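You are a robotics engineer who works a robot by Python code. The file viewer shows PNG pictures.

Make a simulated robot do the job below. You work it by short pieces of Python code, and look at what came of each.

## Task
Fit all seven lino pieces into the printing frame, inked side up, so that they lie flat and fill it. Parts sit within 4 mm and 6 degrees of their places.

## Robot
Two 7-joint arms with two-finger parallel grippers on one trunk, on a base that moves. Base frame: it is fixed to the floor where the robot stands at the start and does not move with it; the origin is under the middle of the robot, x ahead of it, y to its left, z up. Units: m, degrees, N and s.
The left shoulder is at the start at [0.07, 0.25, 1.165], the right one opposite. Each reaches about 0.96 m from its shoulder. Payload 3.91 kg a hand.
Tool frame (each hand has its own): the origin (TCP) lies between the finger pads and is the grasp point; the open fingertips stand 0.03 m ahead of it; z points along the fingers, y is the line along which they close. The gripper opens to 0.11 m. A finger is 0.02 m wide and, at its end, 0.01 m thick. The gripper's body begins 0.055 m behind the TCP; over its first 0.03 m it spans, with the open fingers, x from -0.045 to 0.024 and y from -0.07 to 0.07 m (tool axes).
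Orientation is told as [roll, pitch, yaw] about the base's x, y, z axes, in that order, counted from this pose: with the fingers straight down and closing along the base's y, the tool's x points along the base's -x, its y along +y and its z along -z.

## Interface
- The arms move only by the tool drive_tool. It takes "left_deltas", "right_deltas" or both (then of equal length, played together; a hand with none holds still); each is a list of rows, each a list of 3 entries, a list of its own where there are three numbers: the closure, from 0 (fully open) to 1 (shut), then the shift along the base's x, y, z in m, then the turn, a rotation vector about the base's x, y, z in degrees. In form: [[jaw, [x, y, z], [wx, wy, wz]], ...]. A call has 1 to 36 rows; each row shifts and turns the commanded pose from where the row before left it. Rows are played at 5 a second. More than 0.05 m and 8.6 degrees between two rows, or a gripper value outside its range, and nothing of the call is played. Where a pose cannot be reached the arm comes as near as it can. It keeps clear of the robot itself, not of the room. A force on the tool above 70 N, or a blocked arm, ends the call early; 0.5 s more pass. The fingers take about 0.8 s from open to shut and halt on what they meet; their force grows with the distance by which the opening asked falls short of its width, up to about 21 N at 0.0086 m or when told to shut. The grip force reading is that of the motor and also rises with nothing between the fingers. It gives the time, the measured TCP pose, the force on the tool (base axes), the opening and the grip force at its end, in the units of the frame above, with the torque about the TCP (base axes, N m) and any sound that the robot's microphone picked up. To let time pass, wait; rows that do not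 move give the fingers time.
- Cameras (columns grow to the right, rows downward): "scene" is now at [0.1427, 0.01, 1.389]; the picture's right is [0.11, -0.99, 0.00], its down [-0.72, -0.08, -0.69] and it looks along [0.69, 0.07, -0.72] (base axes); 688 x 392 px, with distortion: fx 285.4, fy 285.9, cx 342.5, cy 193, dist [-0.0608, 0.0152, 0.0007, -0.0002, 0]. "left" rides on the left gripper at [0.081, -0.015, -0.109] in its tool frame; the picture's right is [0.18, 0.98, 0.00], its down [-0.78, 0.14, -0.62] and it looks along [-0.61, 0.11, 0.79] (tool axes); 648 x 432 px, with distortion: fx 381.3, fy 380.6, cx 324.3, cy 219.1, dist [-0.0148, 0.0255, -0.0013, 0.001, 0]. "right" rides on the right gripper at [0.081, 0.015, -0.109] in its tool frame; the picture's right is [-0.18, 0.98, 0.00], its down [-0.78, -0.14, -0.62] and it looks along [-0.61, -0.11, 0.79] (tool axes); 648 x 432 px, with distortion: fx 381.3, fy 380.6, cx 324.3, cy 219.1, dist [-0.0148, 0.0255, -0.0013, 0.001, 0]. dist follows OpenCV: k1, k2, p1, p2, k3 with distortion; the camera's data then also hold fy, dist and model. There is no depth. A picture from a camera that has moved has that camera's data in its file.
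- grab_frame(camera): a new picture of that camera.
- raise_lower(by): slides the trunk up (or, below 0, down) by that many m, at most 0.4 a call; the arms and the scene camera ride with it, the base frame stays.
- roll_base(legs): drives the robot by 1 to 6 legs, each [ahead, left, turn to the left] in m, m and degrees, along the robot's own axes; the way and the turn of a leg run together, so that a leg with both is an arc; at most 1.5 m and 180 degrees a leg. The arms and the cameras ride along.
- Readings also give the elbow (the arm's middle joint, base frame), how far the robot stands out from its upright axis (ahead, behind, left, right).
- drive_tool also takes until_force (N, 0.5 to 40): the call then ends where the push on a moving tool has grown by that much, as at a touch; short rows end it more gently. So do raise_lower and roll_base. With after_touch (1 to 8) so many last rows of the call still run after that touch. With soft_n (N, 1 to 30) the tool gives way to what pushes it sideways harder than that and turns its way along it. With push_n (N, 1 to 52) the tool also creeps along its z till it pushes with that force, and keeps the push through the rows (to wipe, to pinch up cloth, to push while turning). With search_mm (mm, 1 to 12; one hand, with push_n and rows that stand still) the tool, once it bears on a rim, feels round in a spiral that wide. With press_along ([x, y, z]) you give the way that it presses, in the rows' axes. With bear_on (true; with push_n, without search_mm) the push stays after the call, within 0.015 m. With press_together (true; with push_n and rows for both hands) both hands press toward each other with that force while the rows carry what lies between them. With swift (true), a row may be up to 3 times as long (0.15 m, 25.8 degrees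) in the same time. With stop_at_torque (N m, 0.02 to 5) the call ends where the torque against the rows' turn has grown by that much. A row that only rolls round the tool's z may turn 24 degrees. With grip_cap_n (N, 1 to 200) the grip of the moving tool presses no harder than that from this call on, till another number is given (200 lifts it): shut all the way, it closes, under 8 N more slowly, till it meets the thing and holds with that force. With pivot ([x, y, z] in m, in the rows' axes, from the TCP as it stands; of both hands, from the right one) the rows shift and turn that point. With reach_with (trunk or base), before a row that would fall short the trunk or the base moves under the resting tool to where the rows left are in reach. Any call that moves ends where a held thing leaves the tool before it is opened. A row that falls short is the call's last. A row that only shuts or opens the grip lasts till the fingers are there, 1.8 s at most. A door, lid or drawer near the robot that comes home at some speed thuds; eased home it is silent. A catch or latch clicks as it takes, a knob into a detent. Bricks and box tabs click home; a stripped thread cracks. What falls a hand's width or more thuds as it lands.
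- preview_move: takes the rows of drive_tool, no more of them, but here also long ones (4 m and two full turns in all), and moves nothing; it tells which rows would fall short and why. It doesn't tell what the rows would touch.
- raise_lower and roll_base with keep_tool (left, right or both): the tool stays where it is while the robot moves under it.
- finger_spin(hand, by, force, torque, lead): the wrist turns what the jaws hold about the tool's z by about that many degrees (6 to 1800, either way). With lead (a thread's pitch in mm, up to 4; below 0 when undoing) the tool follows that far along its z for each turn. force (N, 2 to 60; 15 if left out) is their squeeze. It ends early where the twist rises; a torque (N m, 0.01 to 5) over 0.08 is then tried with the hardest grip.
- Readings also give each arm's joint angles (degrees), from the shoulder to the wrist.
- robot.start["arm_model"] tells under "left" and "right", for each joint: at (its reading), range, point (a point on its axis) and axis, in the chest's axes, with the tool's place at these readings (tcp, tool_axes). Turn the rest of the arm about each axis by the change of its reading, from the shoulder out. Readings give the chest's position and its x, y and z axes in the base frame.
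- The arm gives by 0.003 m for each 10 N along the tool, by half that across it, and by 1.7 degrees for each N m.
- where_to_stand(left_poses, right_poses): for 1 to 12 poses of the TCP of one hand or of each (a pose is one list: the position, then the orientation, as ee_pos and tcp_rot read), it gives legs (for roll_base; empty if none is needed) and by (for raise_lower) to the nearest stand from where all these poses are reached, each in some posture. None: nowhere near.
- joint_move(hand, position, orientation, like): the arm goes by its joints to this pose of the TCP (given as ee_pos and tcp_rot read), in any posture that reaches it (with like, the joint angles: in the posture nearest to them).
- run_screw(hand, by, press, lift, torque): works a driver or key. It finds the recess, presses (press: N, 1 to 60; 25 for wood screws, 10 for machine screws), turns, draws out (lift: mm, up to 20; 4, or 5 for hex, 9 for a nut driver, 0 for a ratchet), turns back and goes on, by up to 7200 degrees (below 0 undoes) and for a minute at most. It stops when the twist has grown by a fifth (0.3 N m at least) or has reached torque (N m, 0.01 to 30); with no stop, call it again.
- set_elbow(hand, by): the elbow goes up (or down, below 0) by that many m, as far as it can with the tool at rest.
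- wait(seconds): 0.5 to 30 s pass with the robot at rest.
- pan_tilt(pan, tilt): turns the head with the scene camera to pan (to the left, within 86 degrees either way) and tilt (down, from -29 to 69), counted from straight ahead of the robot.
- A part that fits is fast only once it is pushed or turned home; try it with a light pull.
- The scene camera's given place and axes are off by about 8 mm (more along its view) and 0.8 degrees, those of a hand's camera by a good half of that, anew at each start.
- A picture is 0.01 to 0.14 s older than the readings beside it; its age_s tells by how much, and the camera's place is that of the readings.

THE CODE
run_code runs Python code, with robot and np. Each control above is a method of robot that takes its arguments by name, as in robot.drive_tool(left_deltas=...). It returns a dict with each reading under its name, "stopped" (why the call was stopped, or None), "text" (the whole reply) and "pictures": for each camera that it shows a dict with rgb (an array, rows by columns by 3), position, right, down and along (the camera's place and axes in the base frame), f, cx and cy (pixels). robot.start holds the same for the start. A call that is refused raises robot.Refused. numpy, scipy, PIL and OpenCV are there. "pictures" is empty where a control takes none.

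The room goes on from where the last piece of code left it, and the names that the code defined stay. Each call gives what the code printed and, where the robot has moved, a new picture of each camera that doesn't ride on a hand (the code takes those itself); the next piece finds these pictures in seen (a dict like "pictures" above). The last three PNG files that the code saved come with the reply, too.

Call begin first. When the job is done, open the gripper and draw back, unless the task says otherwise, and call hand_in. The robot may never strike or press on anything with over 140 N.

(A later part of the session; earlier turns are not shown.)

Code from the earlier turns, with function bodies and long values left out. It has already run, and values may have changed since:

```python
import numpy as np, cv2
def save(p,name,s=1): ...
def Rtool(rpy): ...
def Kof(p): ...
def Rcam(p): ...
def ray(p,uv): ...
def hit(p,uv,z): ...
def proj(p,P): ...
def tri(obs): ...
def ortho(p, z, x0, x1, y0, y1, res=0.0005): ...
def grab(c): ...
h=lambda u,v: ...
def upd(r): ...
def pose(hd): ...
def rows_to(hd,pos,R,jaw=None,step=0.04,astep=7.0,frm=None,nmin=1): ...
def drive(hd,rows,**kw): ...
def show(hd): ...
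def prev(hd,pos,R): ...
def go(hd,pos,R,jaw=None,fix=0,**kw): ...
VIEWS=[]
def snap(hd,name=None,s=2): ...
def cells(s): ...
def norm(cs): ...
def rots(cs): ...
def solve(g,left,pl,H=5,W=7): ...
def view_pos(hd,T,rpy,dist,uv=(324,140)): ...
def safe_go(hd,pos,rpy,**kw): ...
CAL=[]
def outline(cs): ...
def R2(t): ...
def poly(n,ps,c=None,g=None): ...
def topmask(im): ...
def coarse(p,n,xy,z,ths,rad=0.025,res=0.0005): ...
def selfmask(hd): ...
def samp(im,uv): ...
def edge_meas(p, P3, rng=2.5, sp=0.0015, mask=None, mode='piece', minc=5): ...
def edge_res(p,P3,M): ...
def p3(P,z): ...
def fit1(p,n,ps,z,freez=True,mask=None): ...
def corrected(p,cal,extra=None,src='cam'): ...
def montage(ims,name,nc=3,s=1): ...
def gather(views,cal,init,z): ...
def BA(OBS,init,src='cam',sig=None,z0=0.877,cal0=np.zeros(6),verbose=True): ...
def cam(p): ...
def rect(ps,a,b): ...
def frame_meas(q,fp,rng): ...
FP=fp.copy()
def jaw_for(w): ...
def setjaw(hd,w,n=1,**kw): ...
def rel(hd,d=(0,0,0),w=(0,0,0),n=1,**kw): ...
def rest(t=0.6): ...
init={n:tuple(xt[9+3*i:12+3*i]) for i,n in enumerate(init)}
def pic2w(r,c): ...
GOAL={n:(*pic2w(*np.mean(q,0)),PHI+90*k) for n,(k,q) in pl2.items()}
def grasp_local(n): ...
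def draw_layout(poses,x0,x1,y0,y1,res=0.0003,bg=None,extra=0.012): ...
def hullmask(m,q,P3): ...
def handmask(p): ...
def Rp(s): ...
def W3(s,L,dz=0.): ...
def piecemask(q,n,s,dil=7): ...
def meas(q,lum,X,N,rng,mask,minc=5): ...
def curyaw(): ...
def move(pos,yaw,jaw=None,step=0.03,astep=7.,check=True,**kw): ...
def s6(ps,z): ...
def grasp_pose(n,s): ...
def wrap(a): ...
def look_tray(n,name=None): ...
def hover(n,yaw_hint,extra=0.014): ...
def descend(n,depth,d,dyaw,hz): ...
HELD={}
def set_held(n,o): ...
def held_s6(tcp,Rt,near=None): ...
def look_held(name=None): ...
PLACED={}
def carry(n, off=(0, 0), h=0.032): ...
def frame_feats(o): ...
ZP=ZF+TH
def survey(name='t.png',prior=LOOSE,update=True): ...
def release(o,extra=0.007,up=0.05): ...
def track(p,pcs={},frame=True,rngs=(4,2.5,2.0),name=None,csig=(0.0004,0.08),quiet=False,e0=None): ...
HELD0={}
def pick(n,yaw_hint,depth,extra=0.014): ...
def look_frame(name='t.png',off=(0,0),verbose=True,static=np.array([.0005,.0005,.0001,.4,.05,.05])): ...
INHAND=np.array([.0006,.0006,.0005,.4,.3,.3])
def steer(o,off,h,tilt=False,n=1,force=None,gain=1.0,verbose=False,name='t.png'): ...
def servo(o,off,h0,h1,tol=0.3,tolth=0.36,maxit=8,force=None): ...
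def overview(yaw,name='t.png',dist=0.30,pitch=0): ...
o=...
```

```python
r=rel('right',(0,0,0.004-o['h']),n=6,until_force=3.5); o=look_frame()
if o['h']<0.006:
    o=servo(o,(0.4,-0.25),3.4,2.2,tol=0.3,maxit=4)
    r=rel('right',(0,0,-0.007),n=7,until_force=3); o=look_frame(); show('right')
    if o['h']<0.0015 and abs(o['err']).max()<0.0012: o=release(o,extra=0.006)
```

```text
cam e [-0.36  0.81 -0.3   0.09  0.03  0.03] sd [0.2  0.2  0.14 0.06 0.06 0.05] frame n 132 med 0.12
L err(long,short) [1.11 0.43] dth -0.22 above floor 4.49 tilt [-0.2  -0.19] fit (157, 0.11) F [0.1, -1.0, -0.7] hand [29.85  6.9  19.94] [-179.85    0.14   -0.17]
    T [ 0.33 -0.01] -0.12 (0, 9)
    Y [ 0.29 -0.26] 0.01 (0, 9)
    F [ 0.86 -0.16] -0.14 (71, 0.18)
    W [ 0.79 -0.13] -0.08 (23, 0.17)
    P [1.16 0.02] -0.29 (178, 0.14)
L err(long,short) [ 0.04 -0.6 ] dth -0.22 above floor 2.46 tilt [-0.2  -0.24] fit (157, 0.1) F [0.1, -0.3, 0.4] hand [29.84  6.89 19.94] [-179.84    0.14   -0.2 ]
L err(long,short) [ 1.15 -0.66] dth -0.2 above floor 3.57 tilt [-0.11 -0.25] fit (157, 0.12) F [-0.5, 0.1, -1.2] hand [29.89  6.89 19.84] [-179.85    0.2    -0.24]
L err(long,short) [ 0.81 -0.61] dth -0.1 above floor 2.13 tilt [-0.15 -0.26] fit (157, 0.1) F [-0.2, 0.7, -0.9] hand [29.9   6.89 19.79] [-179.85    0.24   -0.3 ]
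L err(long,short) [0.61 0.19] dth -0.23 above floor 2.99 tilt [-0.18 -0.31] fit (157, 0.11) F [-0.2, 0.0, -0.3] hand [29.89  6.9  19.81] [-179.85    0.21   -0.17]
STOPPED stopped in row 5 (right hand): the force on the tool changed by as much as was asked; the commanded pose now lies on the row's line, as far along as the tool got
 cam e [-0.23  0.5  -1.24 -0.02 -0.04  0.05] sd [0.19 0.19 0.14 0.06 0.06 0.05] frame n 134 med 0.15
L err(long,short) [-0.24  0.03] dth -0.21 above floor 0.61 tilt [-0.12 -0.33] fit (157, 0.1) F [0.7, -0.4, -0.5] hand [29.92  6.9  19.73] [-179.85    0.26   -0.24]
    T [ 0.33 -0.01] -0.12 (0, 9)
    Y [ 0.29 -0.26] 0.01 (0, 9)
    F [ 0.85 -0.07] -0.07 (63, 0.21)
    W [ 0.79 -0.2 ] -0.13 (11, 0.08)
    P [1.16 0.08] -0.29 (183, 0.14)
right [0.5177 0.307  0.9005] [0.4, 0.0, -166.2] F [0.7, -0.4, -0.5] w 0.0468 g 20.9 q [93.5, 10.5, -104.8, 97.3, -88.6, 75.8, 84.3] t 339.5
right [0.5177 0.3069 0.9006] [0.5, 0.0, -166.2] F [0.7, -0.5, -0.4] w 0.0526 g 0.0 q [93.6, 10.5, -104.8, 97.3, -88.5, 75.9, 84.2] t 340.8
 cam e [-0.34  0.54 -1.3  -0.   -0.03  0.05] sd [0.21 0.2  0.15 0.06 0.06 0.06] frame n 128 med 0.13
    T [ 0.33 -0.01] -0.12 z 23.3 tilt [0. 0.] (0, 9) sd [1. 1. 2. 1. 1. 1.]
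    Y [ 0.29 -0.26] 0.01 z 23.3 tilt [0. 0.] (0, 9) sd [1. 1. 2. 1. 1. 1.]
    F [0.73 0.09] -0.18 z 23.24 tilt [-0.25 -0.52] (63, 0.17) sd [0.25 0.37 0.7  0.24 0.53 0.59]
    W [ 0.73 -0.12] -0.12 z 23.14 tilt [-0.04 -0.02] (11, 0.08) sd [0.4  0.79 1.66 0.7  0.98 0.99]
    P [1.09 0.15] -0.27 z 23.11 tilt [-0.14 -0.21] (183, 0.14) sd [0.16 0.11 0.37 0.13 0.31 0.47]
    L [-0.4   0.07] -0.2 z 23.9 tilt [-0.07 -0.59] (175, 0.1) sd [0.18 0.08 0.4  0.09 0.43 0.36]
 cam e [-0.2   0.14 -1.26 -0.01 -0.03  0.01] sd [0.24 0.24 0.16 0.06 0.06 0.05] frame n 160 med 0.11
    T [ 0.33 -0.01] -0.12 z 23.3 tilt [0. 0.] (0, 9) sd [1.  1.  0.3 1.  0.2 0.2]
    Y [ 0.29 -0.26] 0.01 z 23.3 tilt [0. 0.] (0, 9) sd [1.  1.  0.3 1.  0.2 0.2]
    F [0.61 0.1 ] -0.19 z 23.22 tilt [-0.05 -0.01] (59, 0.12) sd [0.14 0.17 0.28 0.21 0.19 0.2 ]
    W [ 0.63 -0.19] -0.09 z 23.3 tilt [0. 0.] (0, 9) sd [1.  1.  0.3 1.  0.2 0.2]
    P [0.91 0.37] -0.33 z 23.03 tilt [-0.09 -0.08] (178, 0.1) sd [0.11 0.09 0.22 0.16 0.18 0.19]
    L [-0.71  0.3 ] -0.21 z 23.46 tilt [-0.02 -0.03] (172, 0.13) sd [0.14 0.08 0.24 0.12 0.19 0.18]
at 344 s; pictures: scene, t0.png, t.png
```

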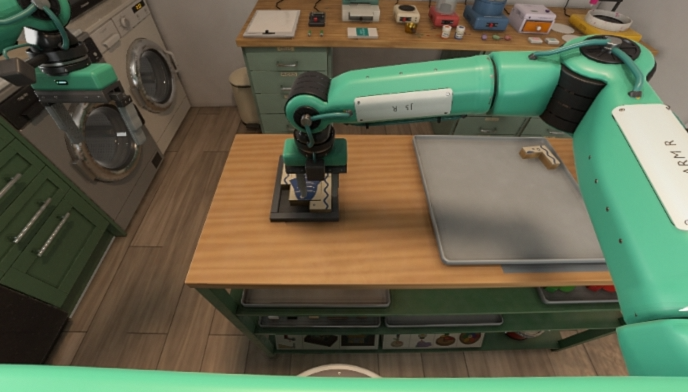

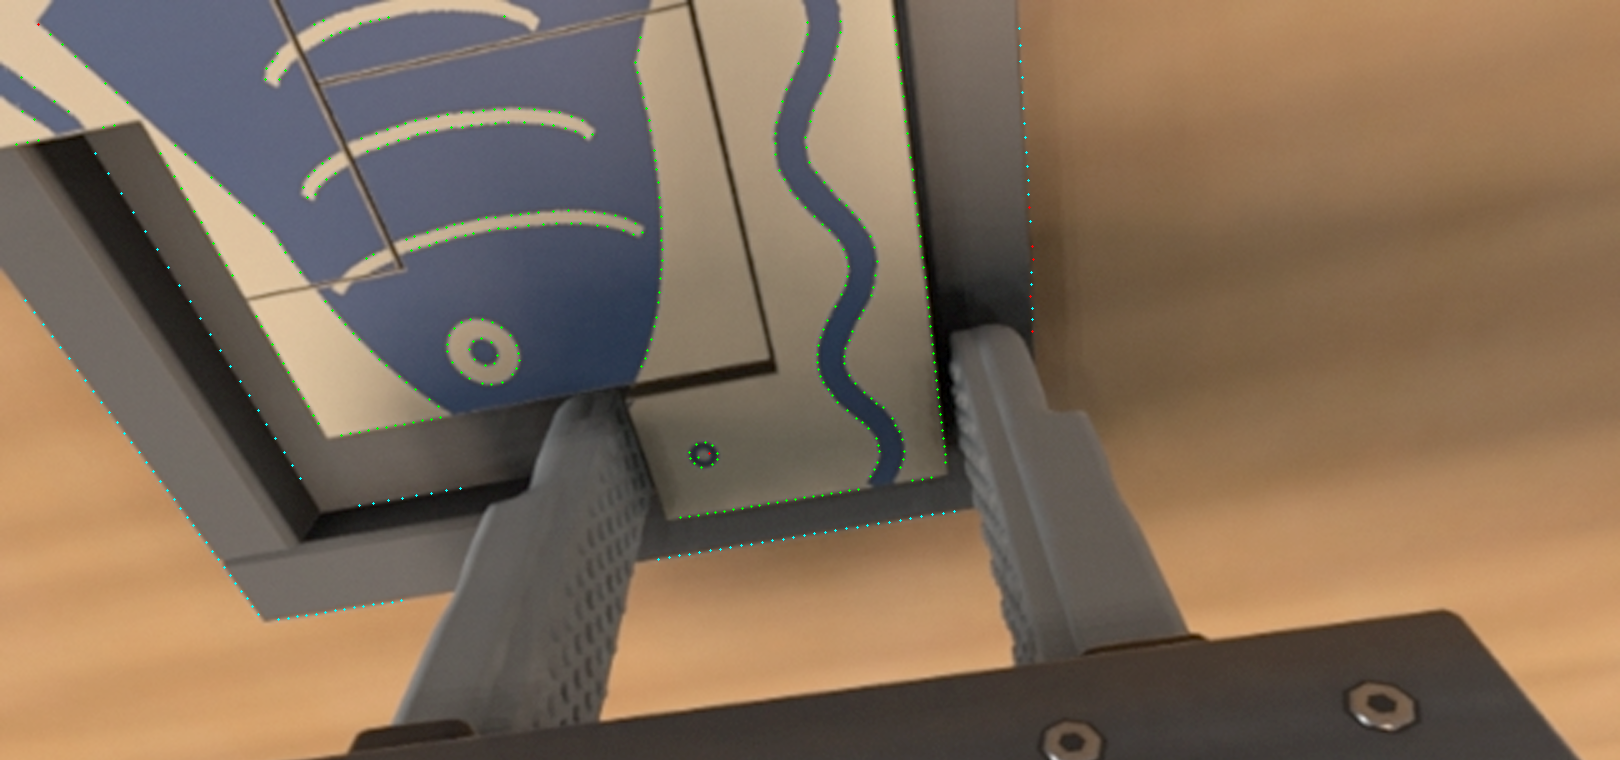

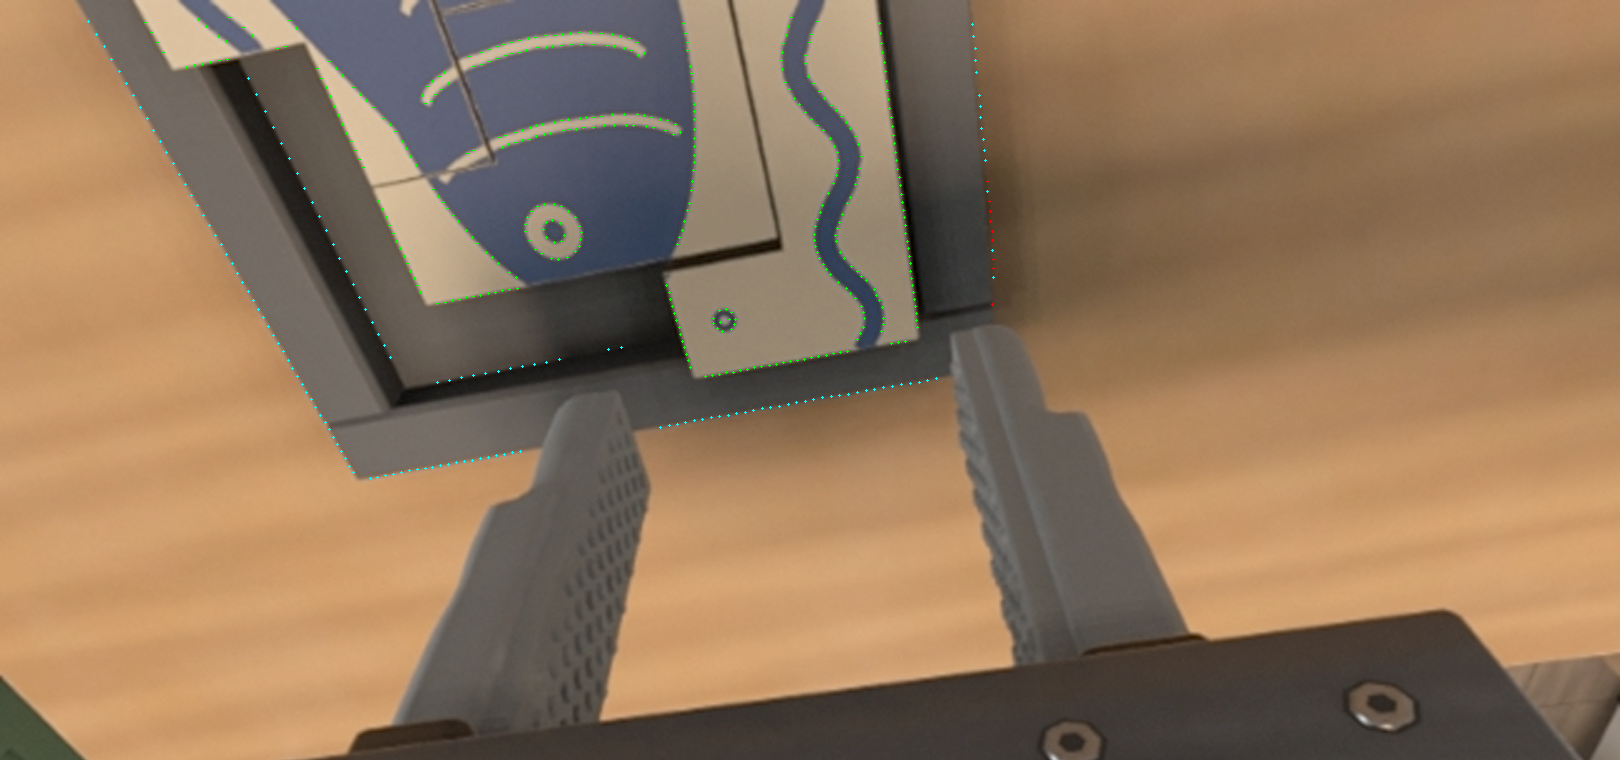

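```python
hover('V',-157.8,0.011)
d,dyaw,hz,o=look_tray('V','t.png')
im,px=draw_layout({'V':init['V']},0.76,0.90,-0.33,-0.17,0.0002,bg=ortho(cam(CAL[15]),0.872,0.76,0.90,-0.33,-0.17,0.0002),extra=0.011); save(im,'lay2.png')
```

```text
right [ 0.8424 -0.2184  0.921 ] [-0.4, 0.3, -158.0] F [-0.8, -0.7, -0.3] w 0.0815 g 0.0 q [90.2, 48.4, -100.6, 53.0, -83.2, 81.3, -6.0] t 351.3
V pose [ 831.1  -231.42  878.68   22.23   -0.     -0.03] (226, 0.17) off [0.57 0.09] dyaw 0.22 tips above top 12.65
at 352 s; pictures: scene, t.png, lay2.png
```

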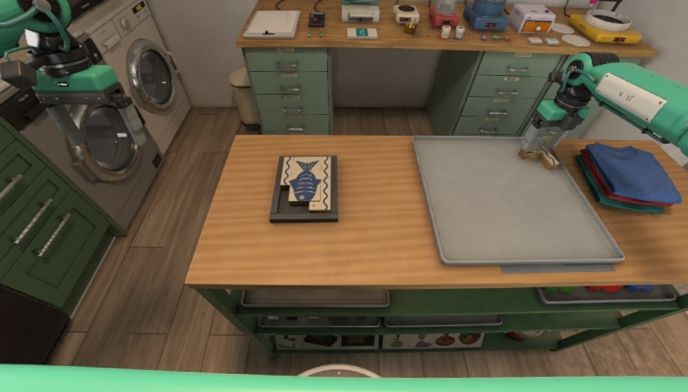

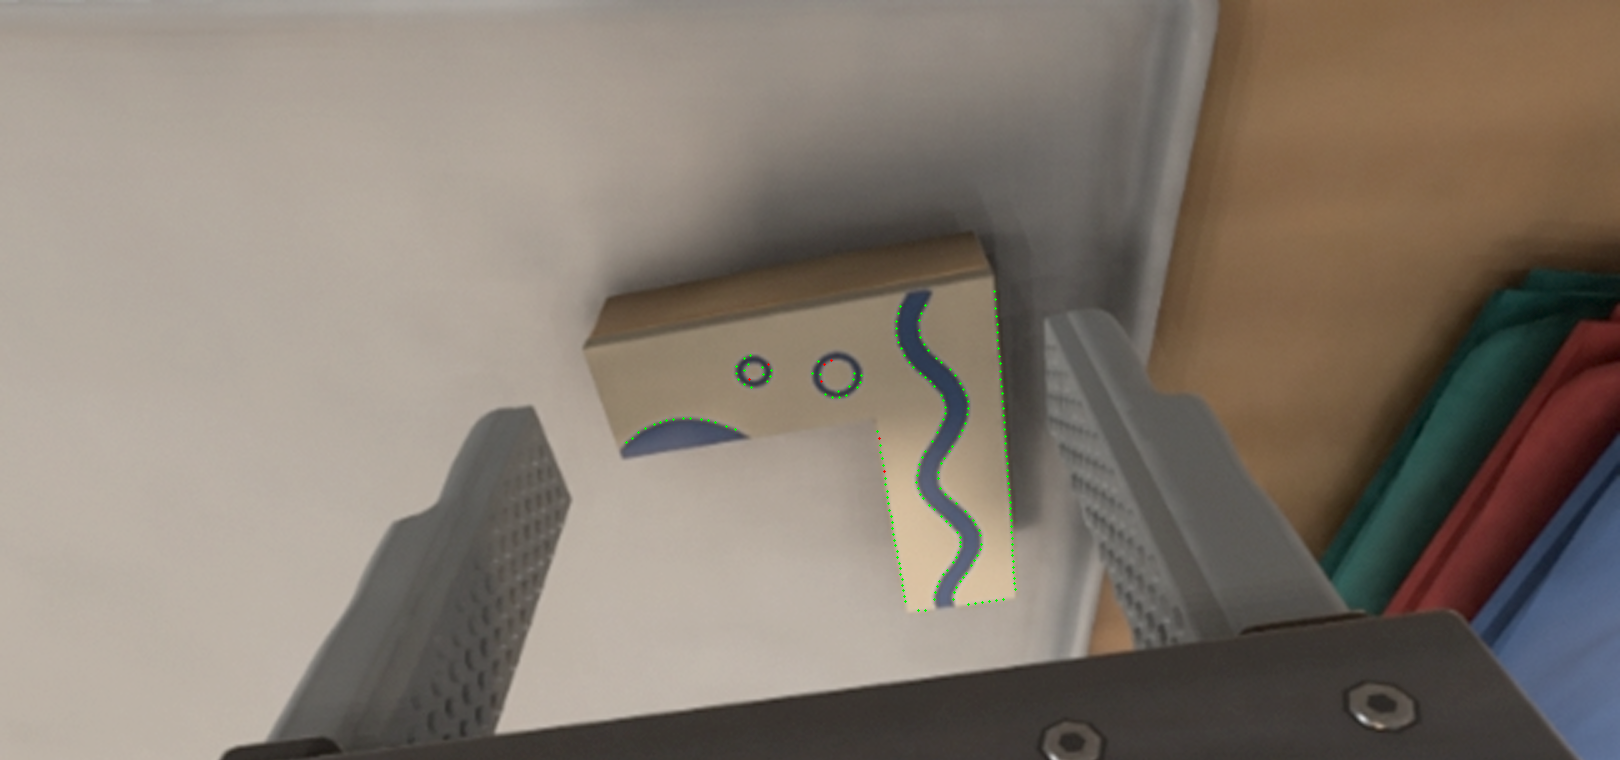

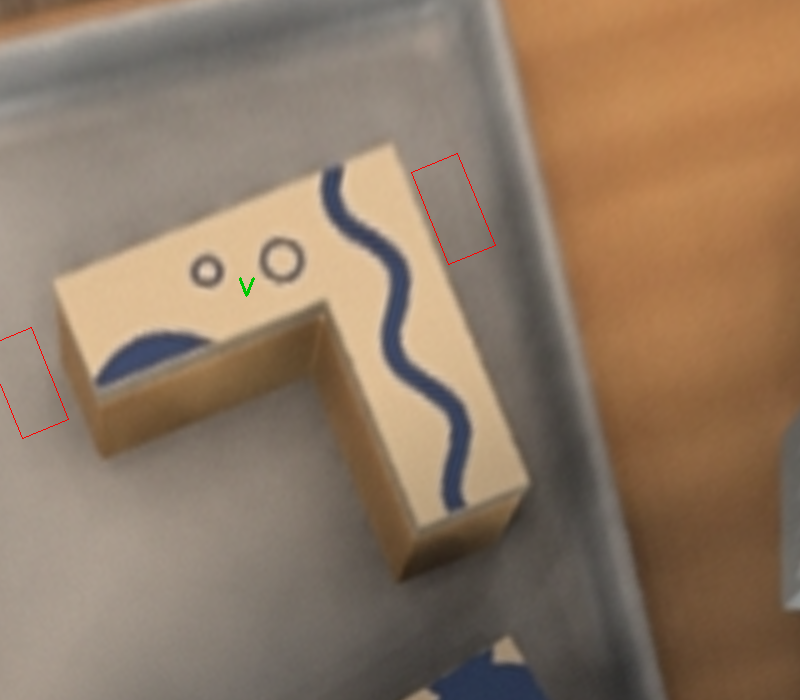

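```python
n='V'
if descend(n,0.005,d,dyaw,hz):
    setjaw('right',0.0); rest(); show('right')
    d,dyaw,hz,o=look_tray(n); print(set_held(n,o)); HELD0.update(HELD)
    rel('right',(0,0,0.012),n=3); look_held(); HELD.update(HELD0)
    rel('right',(0,0,0.06),n=4); look_held('t.png'); HELD.update(HELD0); show('right')
```

```text
V pose [ 831.83 -232.66  879.18   22.22   -0.02   -0.02] (226, 0.17) off [0.04 0.22] dyaw 0.21 tips above top 3.5
V pose [ 831.65 -231.74  878.74   22.32   -0.01   -0.02] (195, 0.21) off [-0.56 -0.26] dyaw 0.21 tips above top -6.75
right [ 0.8418 -0.2174  0.902 ] [-0.4, 0.4, -157.9] F [0.0, 0.3, -0.1] w 0.0815 g 0.1 q [88.4, 48.0, -100.5, 52.2, -83.2, 79.6, -6.3] t 354.7
right [ 0.8417 -0.2178  0.9019] [-0.4, 0.2, -157.6] F [0.4, -0.1, 0.6] w 0.0707 g 20.7 q [88.4, 47.9, -100.5, 52.0, -83.2, 79.8, -6.8] t 356.3
V pose [ 831.74 -231.78  878.74   22.59   -0.02   -0.01] (174, 0.2) off [-0.37  0.17] dyaw 0.19 tips above top -6.86
(array([-14.6 ,   9.32,  23.02]), array([-179.81,   -0.19,    0.43]))
in hand (array([-14.69,   9.31,  23.13]), array([-179.76,   -0.15,    0.53])) (167, 0.23) tilt [-0.1  -0.09] sd [0.38 0.37 0.37 0.12 0.21 0.26]
in hand (array([-14.58,   9.32,  22.99]), array([-179.71,   -0.13,    0.62])) (157, 0.23) tilt [-0.17 -0.14] sd [0.38 0.37 0.37 0.12 0.21 0.26]
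right [ 0.8422 -0.2182  0.9738] [-0.4, 0.2, -157.6] F [-0.2, -0.6, -0.8] w 0.0707 g 20.4 q [95.1, 48.8, -101.1, 53.7, -82.6, 85.9, -6.1] t 360.0
at 360 s; pictures: scene, t0.png, t.png
```

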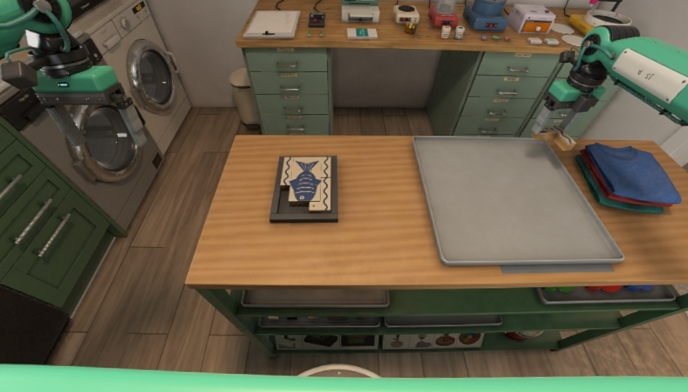

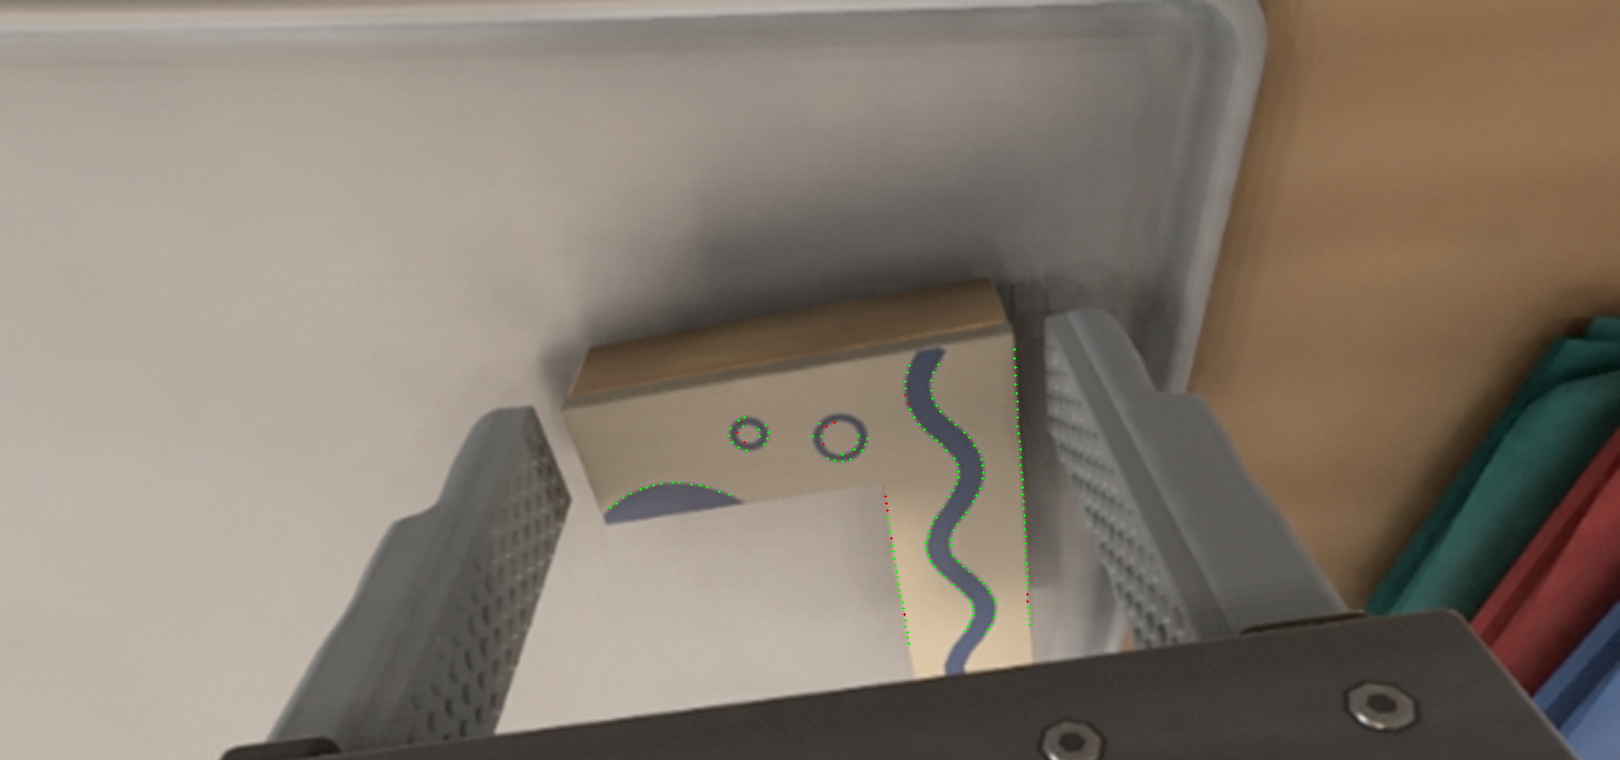

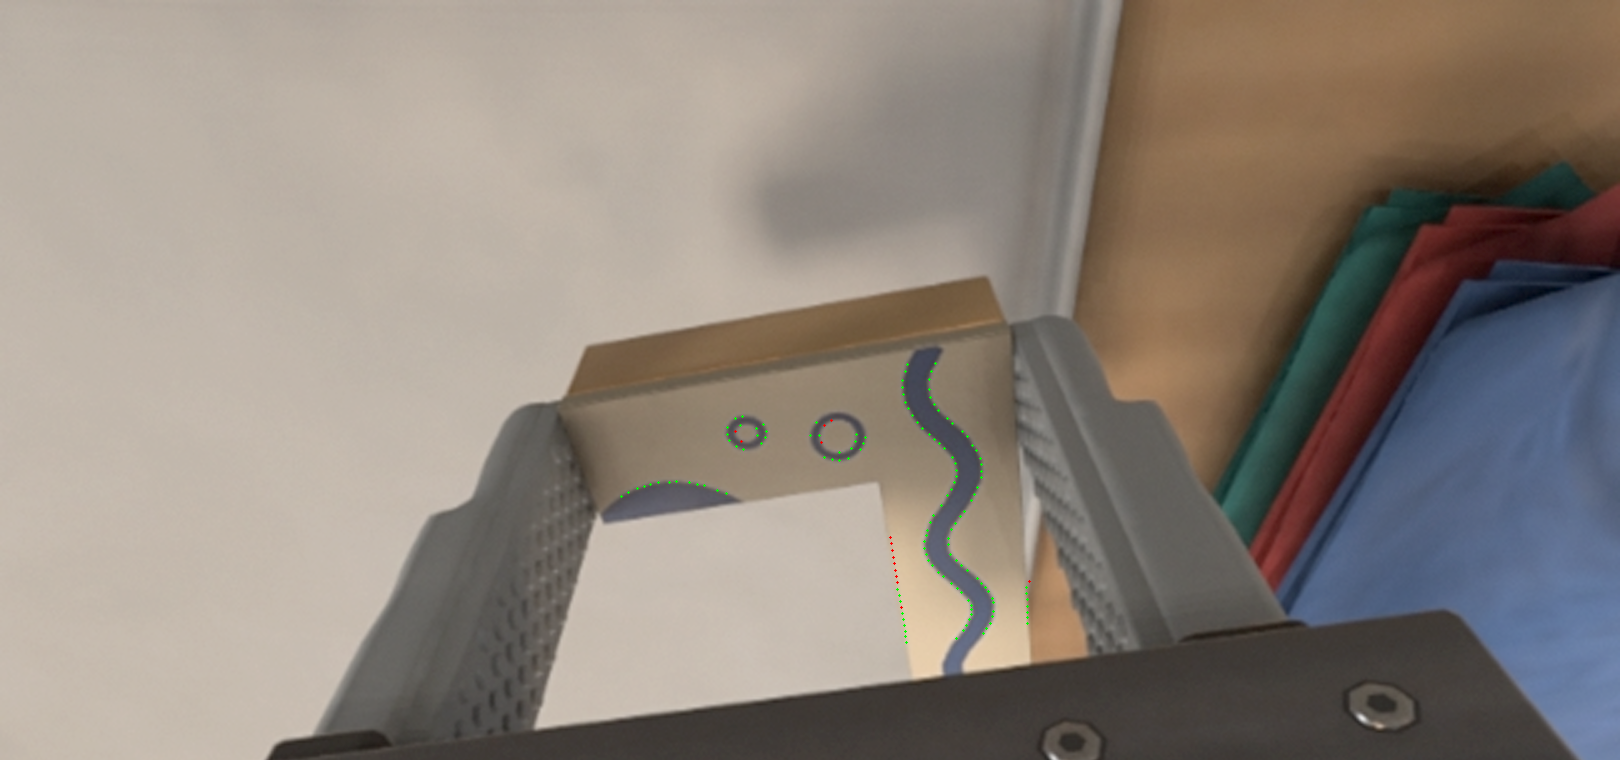

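```python
carry('V',off=np.array([-0.001,0.002]),h=0.034)
o=look_frame()
o=steer(o,(-1.0,2.0),27.5,tilt=True)
if abs(o['err']*1e3-[-1.0,2.0]).max()<1.0 and abs(o['dth'])<0.5:
    o=steer(o,(-1.0,2.0),15.5,n=4,force=3,gain=0.5,verbose=True)
    if o['h']<0.017: o=servo(o,(0.35,0.2),15,13.3)
```

```text
right [0.5032 0.3664 0.9352] [-0.1, 0.3, 13.9] F [0.1, -0.6, -0.2] w 0.0707 g 21.1 q [91.9, 3.4, -97.7, 90.6, -88.1, 82.3, -94.9] t 368.0
 cam e [-1.02  0.37 -0.17  0.08  0.08  0.07] sd [0.22 0.23 0.18 0.06 0.06 0.07] frame n 73 med 0.43
V err(long,short) [-1.98  1.68] dth -0.02 above floor 32.94 tilt [0.43 0.35] fit (149, 0.17) F [1.0, 0.1, -1.2] hand [-14.5    9.29  22.82] [-179.78   -0.22    0.5 ]
    T [ 0.33 -0.01] -0.12 (0, 9)
    Y [ 0.29 -0.26] 0.01 (0, 9)
    F [-0.43  0.27] -0.26 (39, 0.08)
    W [-0.51  0.24] 0.03 (65, 0.08)
    P [-0.12  0.38] -0.2 (94, 0.07)
    L [-1.71  0.19] -0.06 (58, 0.08)
V err(long,short) [-1.86  2.63] dth -0.04 above floor 27.51 tilt [-0.03 -0.25] fit (148, 0.16) F [0.0, -0.3, -1.0] hand [-14.44   9.29  22.73] [-179.78   -0.16    0.56]
 cam e [-0.99 -0.86  0.14 -0.13  0.04  0.  ] sd [0.2  0.22 0.18 0.06 0.06 0.07] frame n 71 med 0.40
V err(long,short) [-1.41  2.41] dth -0.03 above floor 15.45 tilt [ 0.   -0.27] fit (149, 0.17) F [-0.4, 0.5, -0.3] hand [-14.61   9.3   22.99] [-179.73   -0.23    0.65]
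    T [ 0.33 -0.01] -0.12 (0, 9)
    Y [ 0.29 -0.26] 0.01 (0, 9)
    F [-0.53  0.35] -0.34 (31, 0.12)
    W [-0.12  0.16] -0.1 (4, 0.8)
    P [-0.23  0.48] -0.15 (109, 0.07)
    L [-1.71  0.38] -0.13 (41, 0.08)
V err(long,short) [-0.16  0.92] dth -0.0 above floor 14.13 tilt [ 0.07 -0.23] fit (146, 0.18) F [-1.0, -0.5, -1.1] hand [-14.4    9.29  22.67] [-179.81   -0.2     0.44]
V err(long,short) [0.45 0.24] dth 0.09 above floor 14.01 tilt [-0.01 -0.18] fit (146, 0.17) F [-0.6, 0.4, -0.8] hand [-14.58   9.3   22.95] [-179.76   -0.21    0.61]
at 373 s; pictures: scene, t.png
```

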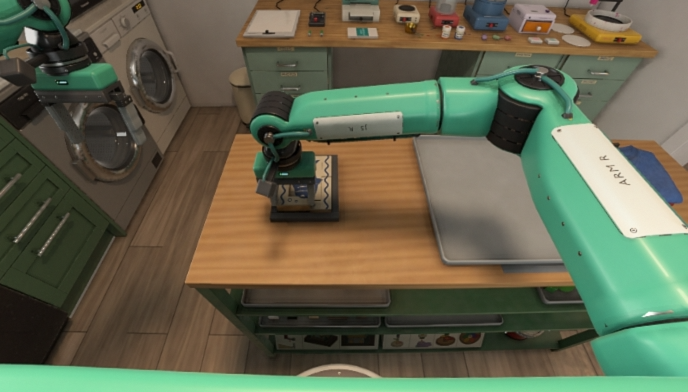

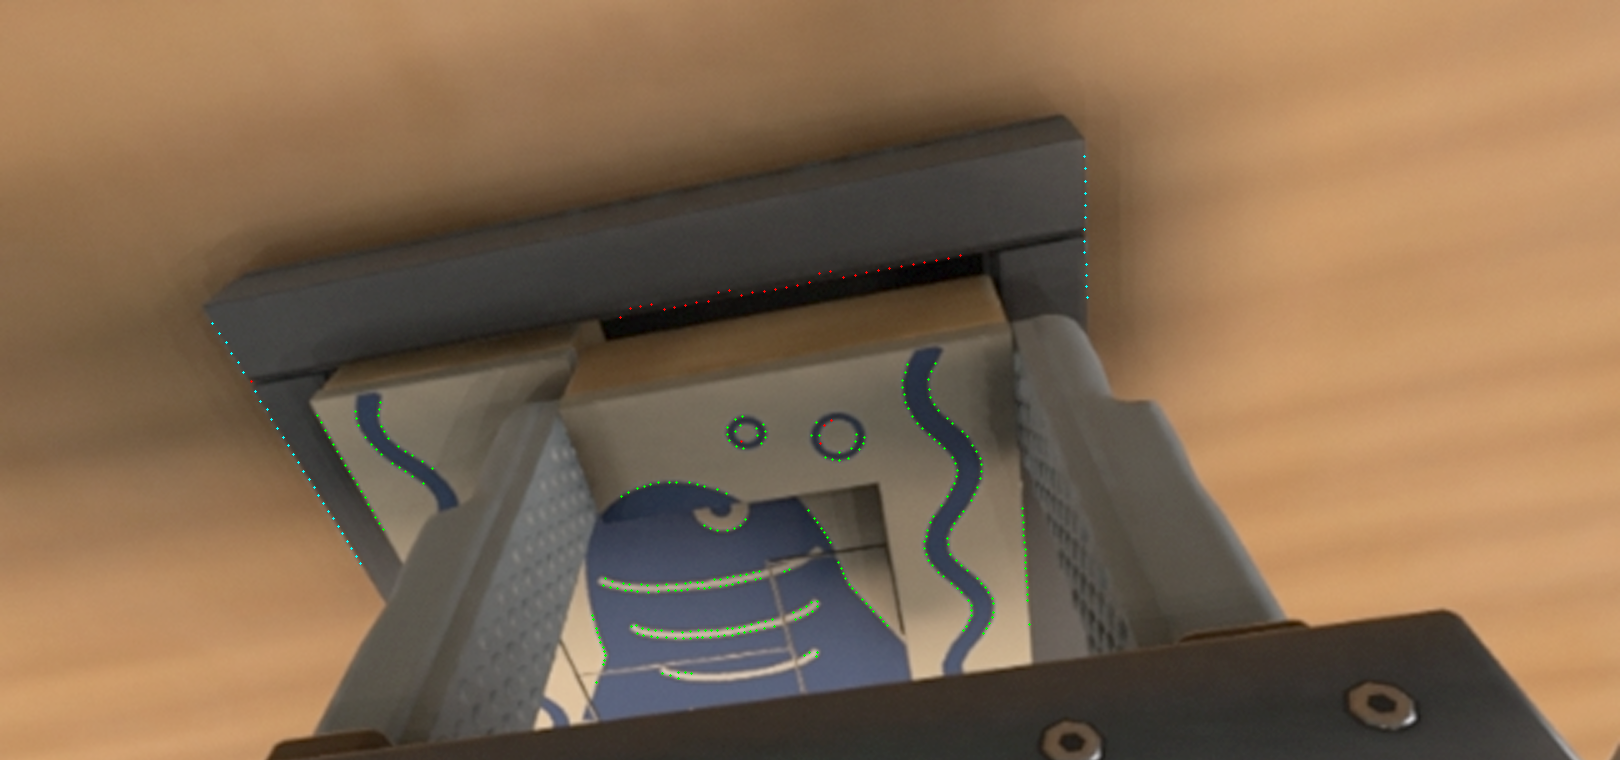

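```python
_ff=frame_feats
def frame_feats(o):
    X,N,K=_ff(o); return X[K!=2],N[K!=2],K[K!=2]
for v in VIEWS[-4:]:
    pcs={m:(PLACED[m],np.array([.0005,.0005,.0001,.4,.05,.05])) for m in PLACED}; pcs['V']=(held_s6(v['tcp'],v['Rt'],near=GOAL['V'][2]),INHAND)
    oo=track(v,pcs,quiet=True); print({m:(R2(-FP[2])@(oo[m][:2]-GOAL[m][:2])*1e3).round(2).tolist() for m in 'FPLV'})
o=look_frame()
```

```text
{'F': [0.52, 0.27], 'P': [0.85, 0.38], 'L': [-0.9, 0.27], 'V': [-1.17, 2.6]}
{'F': [0.7, 0.35], 'P': [1.04, 0.46], 'L': [-0.66, 0.38], 'V': [-0.33, 2.42]}
{'F': [0.7, 0.1], 'P': [0.87, 0.2], 'L': [-0.93, 0.19], 'V': [0.71, 0.89]}
{'F': [0.93, -0.24], 'P': [0.9, 0.31], 'L': [-0.77, 0.35], 'V': [1.21, 0.23]}
 cam e [ 0.02 -0.03  0.23 -0.05 -0.02 -0.  ] sd [0.26 0.23 0.17 0.06 0.06 0.07] frame n 44 med 0.07
V err(long,short) [1.23 0.21] dth 0.05 above floor 14.18 tilt [ 0.01 -0.27] fit (147, 0.17) F [-1.0, 0.1, -1.3] hand [-14.5    9.3   22.84] [-179.75   -0.16    0.59]
    T [ 0.33 -0.01] -0.12 (0, 9)
    Y [ 0.29 -0.26] 0.01 (0, 9)
    F [ 0.91 -0.2 ] -0.08 (31, 0.05)
    W [0.47 0.05] -0.12 (7, 0.13)
    P [0.91 0.3 ] -0.21 (109, 0.08)
    L [-0.8   0.35] -0.15 (41, 0.05)
at 374 s; pictures: scene, t.png
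```

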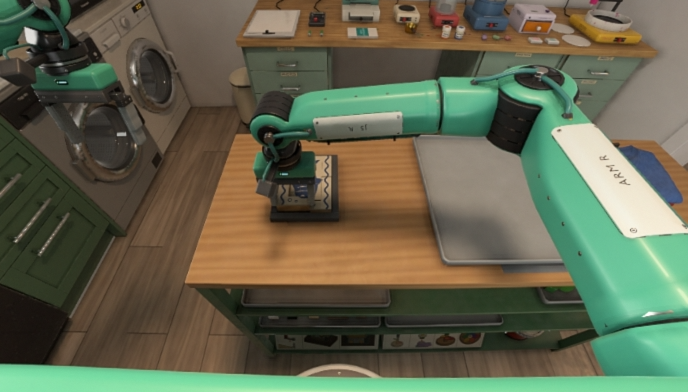

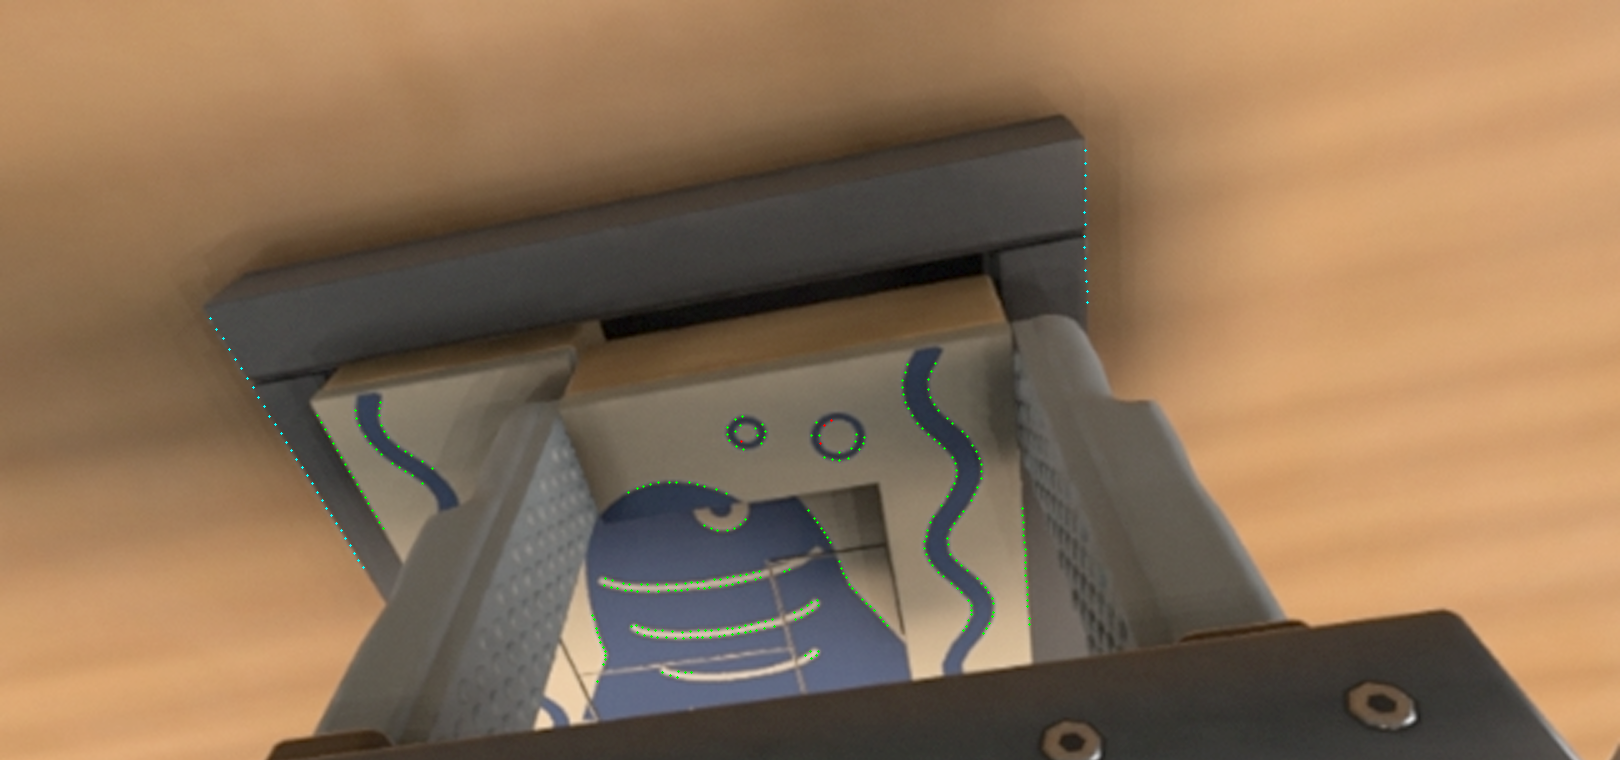

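```python
o=servo(o,(0.5,0.15),14.3,12.9,tol=0.35,maxit=4)
r=rel('right',(0,0,0.0082-o['h']),n=5,until_force=3); o=look_frame(); show('right')
print('tips above the tops',(o['tcp'][2]-0.0295-ZP)*1e3)
```

```text
V err(long,short) [ 1.06 -0.07] dth -0.04 above floor 13.51 tilt [ 0.06 -0.23] fit (144, 0.19) F [-0.5, -1.7, -0.5] hand [-14.35   9.29  22.61] [-179.81   -0.14    0.44]
V err(long,short) [ 1.05 -0.08] dth -0.03 above floor 13.47 tilt [ 0.07 -0.24] fit (143, 0.18) F [-0.5, 0.1, -0.4] hand [-14.38   9.29  22.66] [-179.8    -0.16    0.46]
V err(long,short) [ 0.76 -0.03] dth -0.05 above floor 14.31 tilt [ 0.02 -0.24] fit (143, 0.16) F [-0.1, -0.5, -0.9] hand [-14.36   9.29  22.63] [-179.79   -0.1     0.52]
 cam e [ 0.39 -0.17 -1.31  0.05  0.04  0.02] sd [0.26 0.22 0.17 0.06 0.07 0.07] frame n 41 med 0.16
V err(long,short) [ 0.43 -0.03] dth -0.12 above floor 10.03 tilt [-0.06 -0.17] fit (144, 0.16) F [-1.0, 0.0, -0.6] hand [-14.15   9.29  22.29] [-179.84   -0.08    0.44]
    T [ 0.33 -0.01] -0.12 (0, 9)
    Y [ 0.29 -0.26] 0.01 (0, 9)
    F [ 0.66 -0.12] -0.12 (26, 0.05)
    W [ 0.63 -0.19] -0.09 (0, 9)
    P [0.76 0.27] -0.25 (124, 0.07)
    L [-0.99  0.28] -0.11 (39, 0.07)
right [0.5044 0.3664 0.9127] [-0.6, -0.1, 13.9] F [-1.0, 0.0, -0.6] w 0.0707 g 20.8 q [90.4, 3.0, -99.4, 90.0, -90.1, 81.1, -94.9] t 378.5
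tips above the tops 2.895199816067673
at 378 s; pictures: scene, t.png
```

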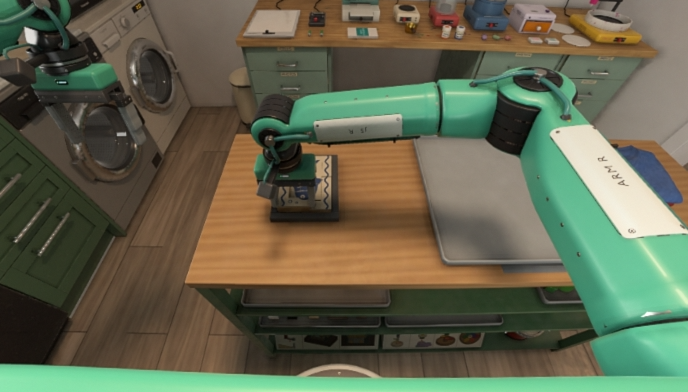

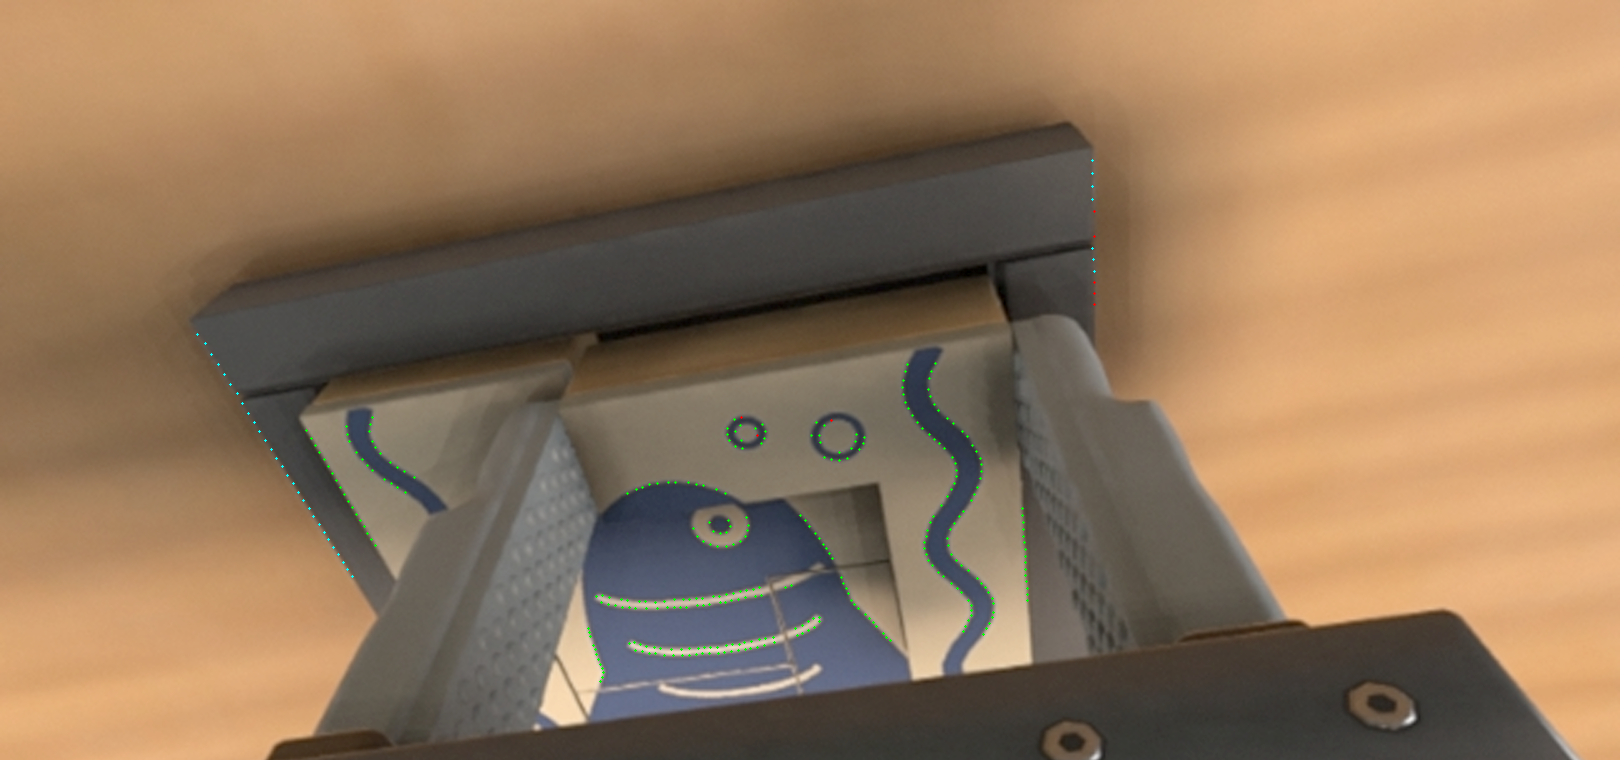

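```python
r=rel('right',(0,0,-0.002),n=2,until_force=2.5); o=look_frame(); show('right')
print('tips above the tops',(o['tcp'][2]-0.0295-ZP)*1e3)
```

```text
cam e [-0.18  0.28 -0.6   0.05  0.05  0.02] sd [0.26 0.22 0.16 0.06 0.07 0.07] frame n 43 med 0.11
V err(long,short) [ 1.1  -0.27] dth -0.08 above floor 7.23 tilt [-0.01 -0.21] fit (142, 0.17) F [-0.2, 0.8, -0.5] hand [-14.34   9.29  22.59] [-179.81   -0.14    0.48]
    T [ 0.33 -0.01] -0.12 (0, 9)
    Y [ 0.29 -0.26] 0.01 (0, 9)
    F [ 0.91 -0.2 ] -0.09 (25, 0.06)
    W [ 0.63 -0.19] -0.09 (0, 9)
    P [1.05 0.2 ] -0.25 (129, 0.07)
    L [-0.66  0.25] -0.1 (39, 0.05)
right [0.5055 0.3658 0.9095] [-0.6, -0.1, 13.9] F [-0.2, 0.8, -0.5] w 0.0707 g 20.6 q [90.2, 3.0, -99.5, 90.0, -90.2, 81.0, -94.9] t 379.7
tips above the tops 0.38977318833366414
at 380 s; pictures: scene, t.png
```

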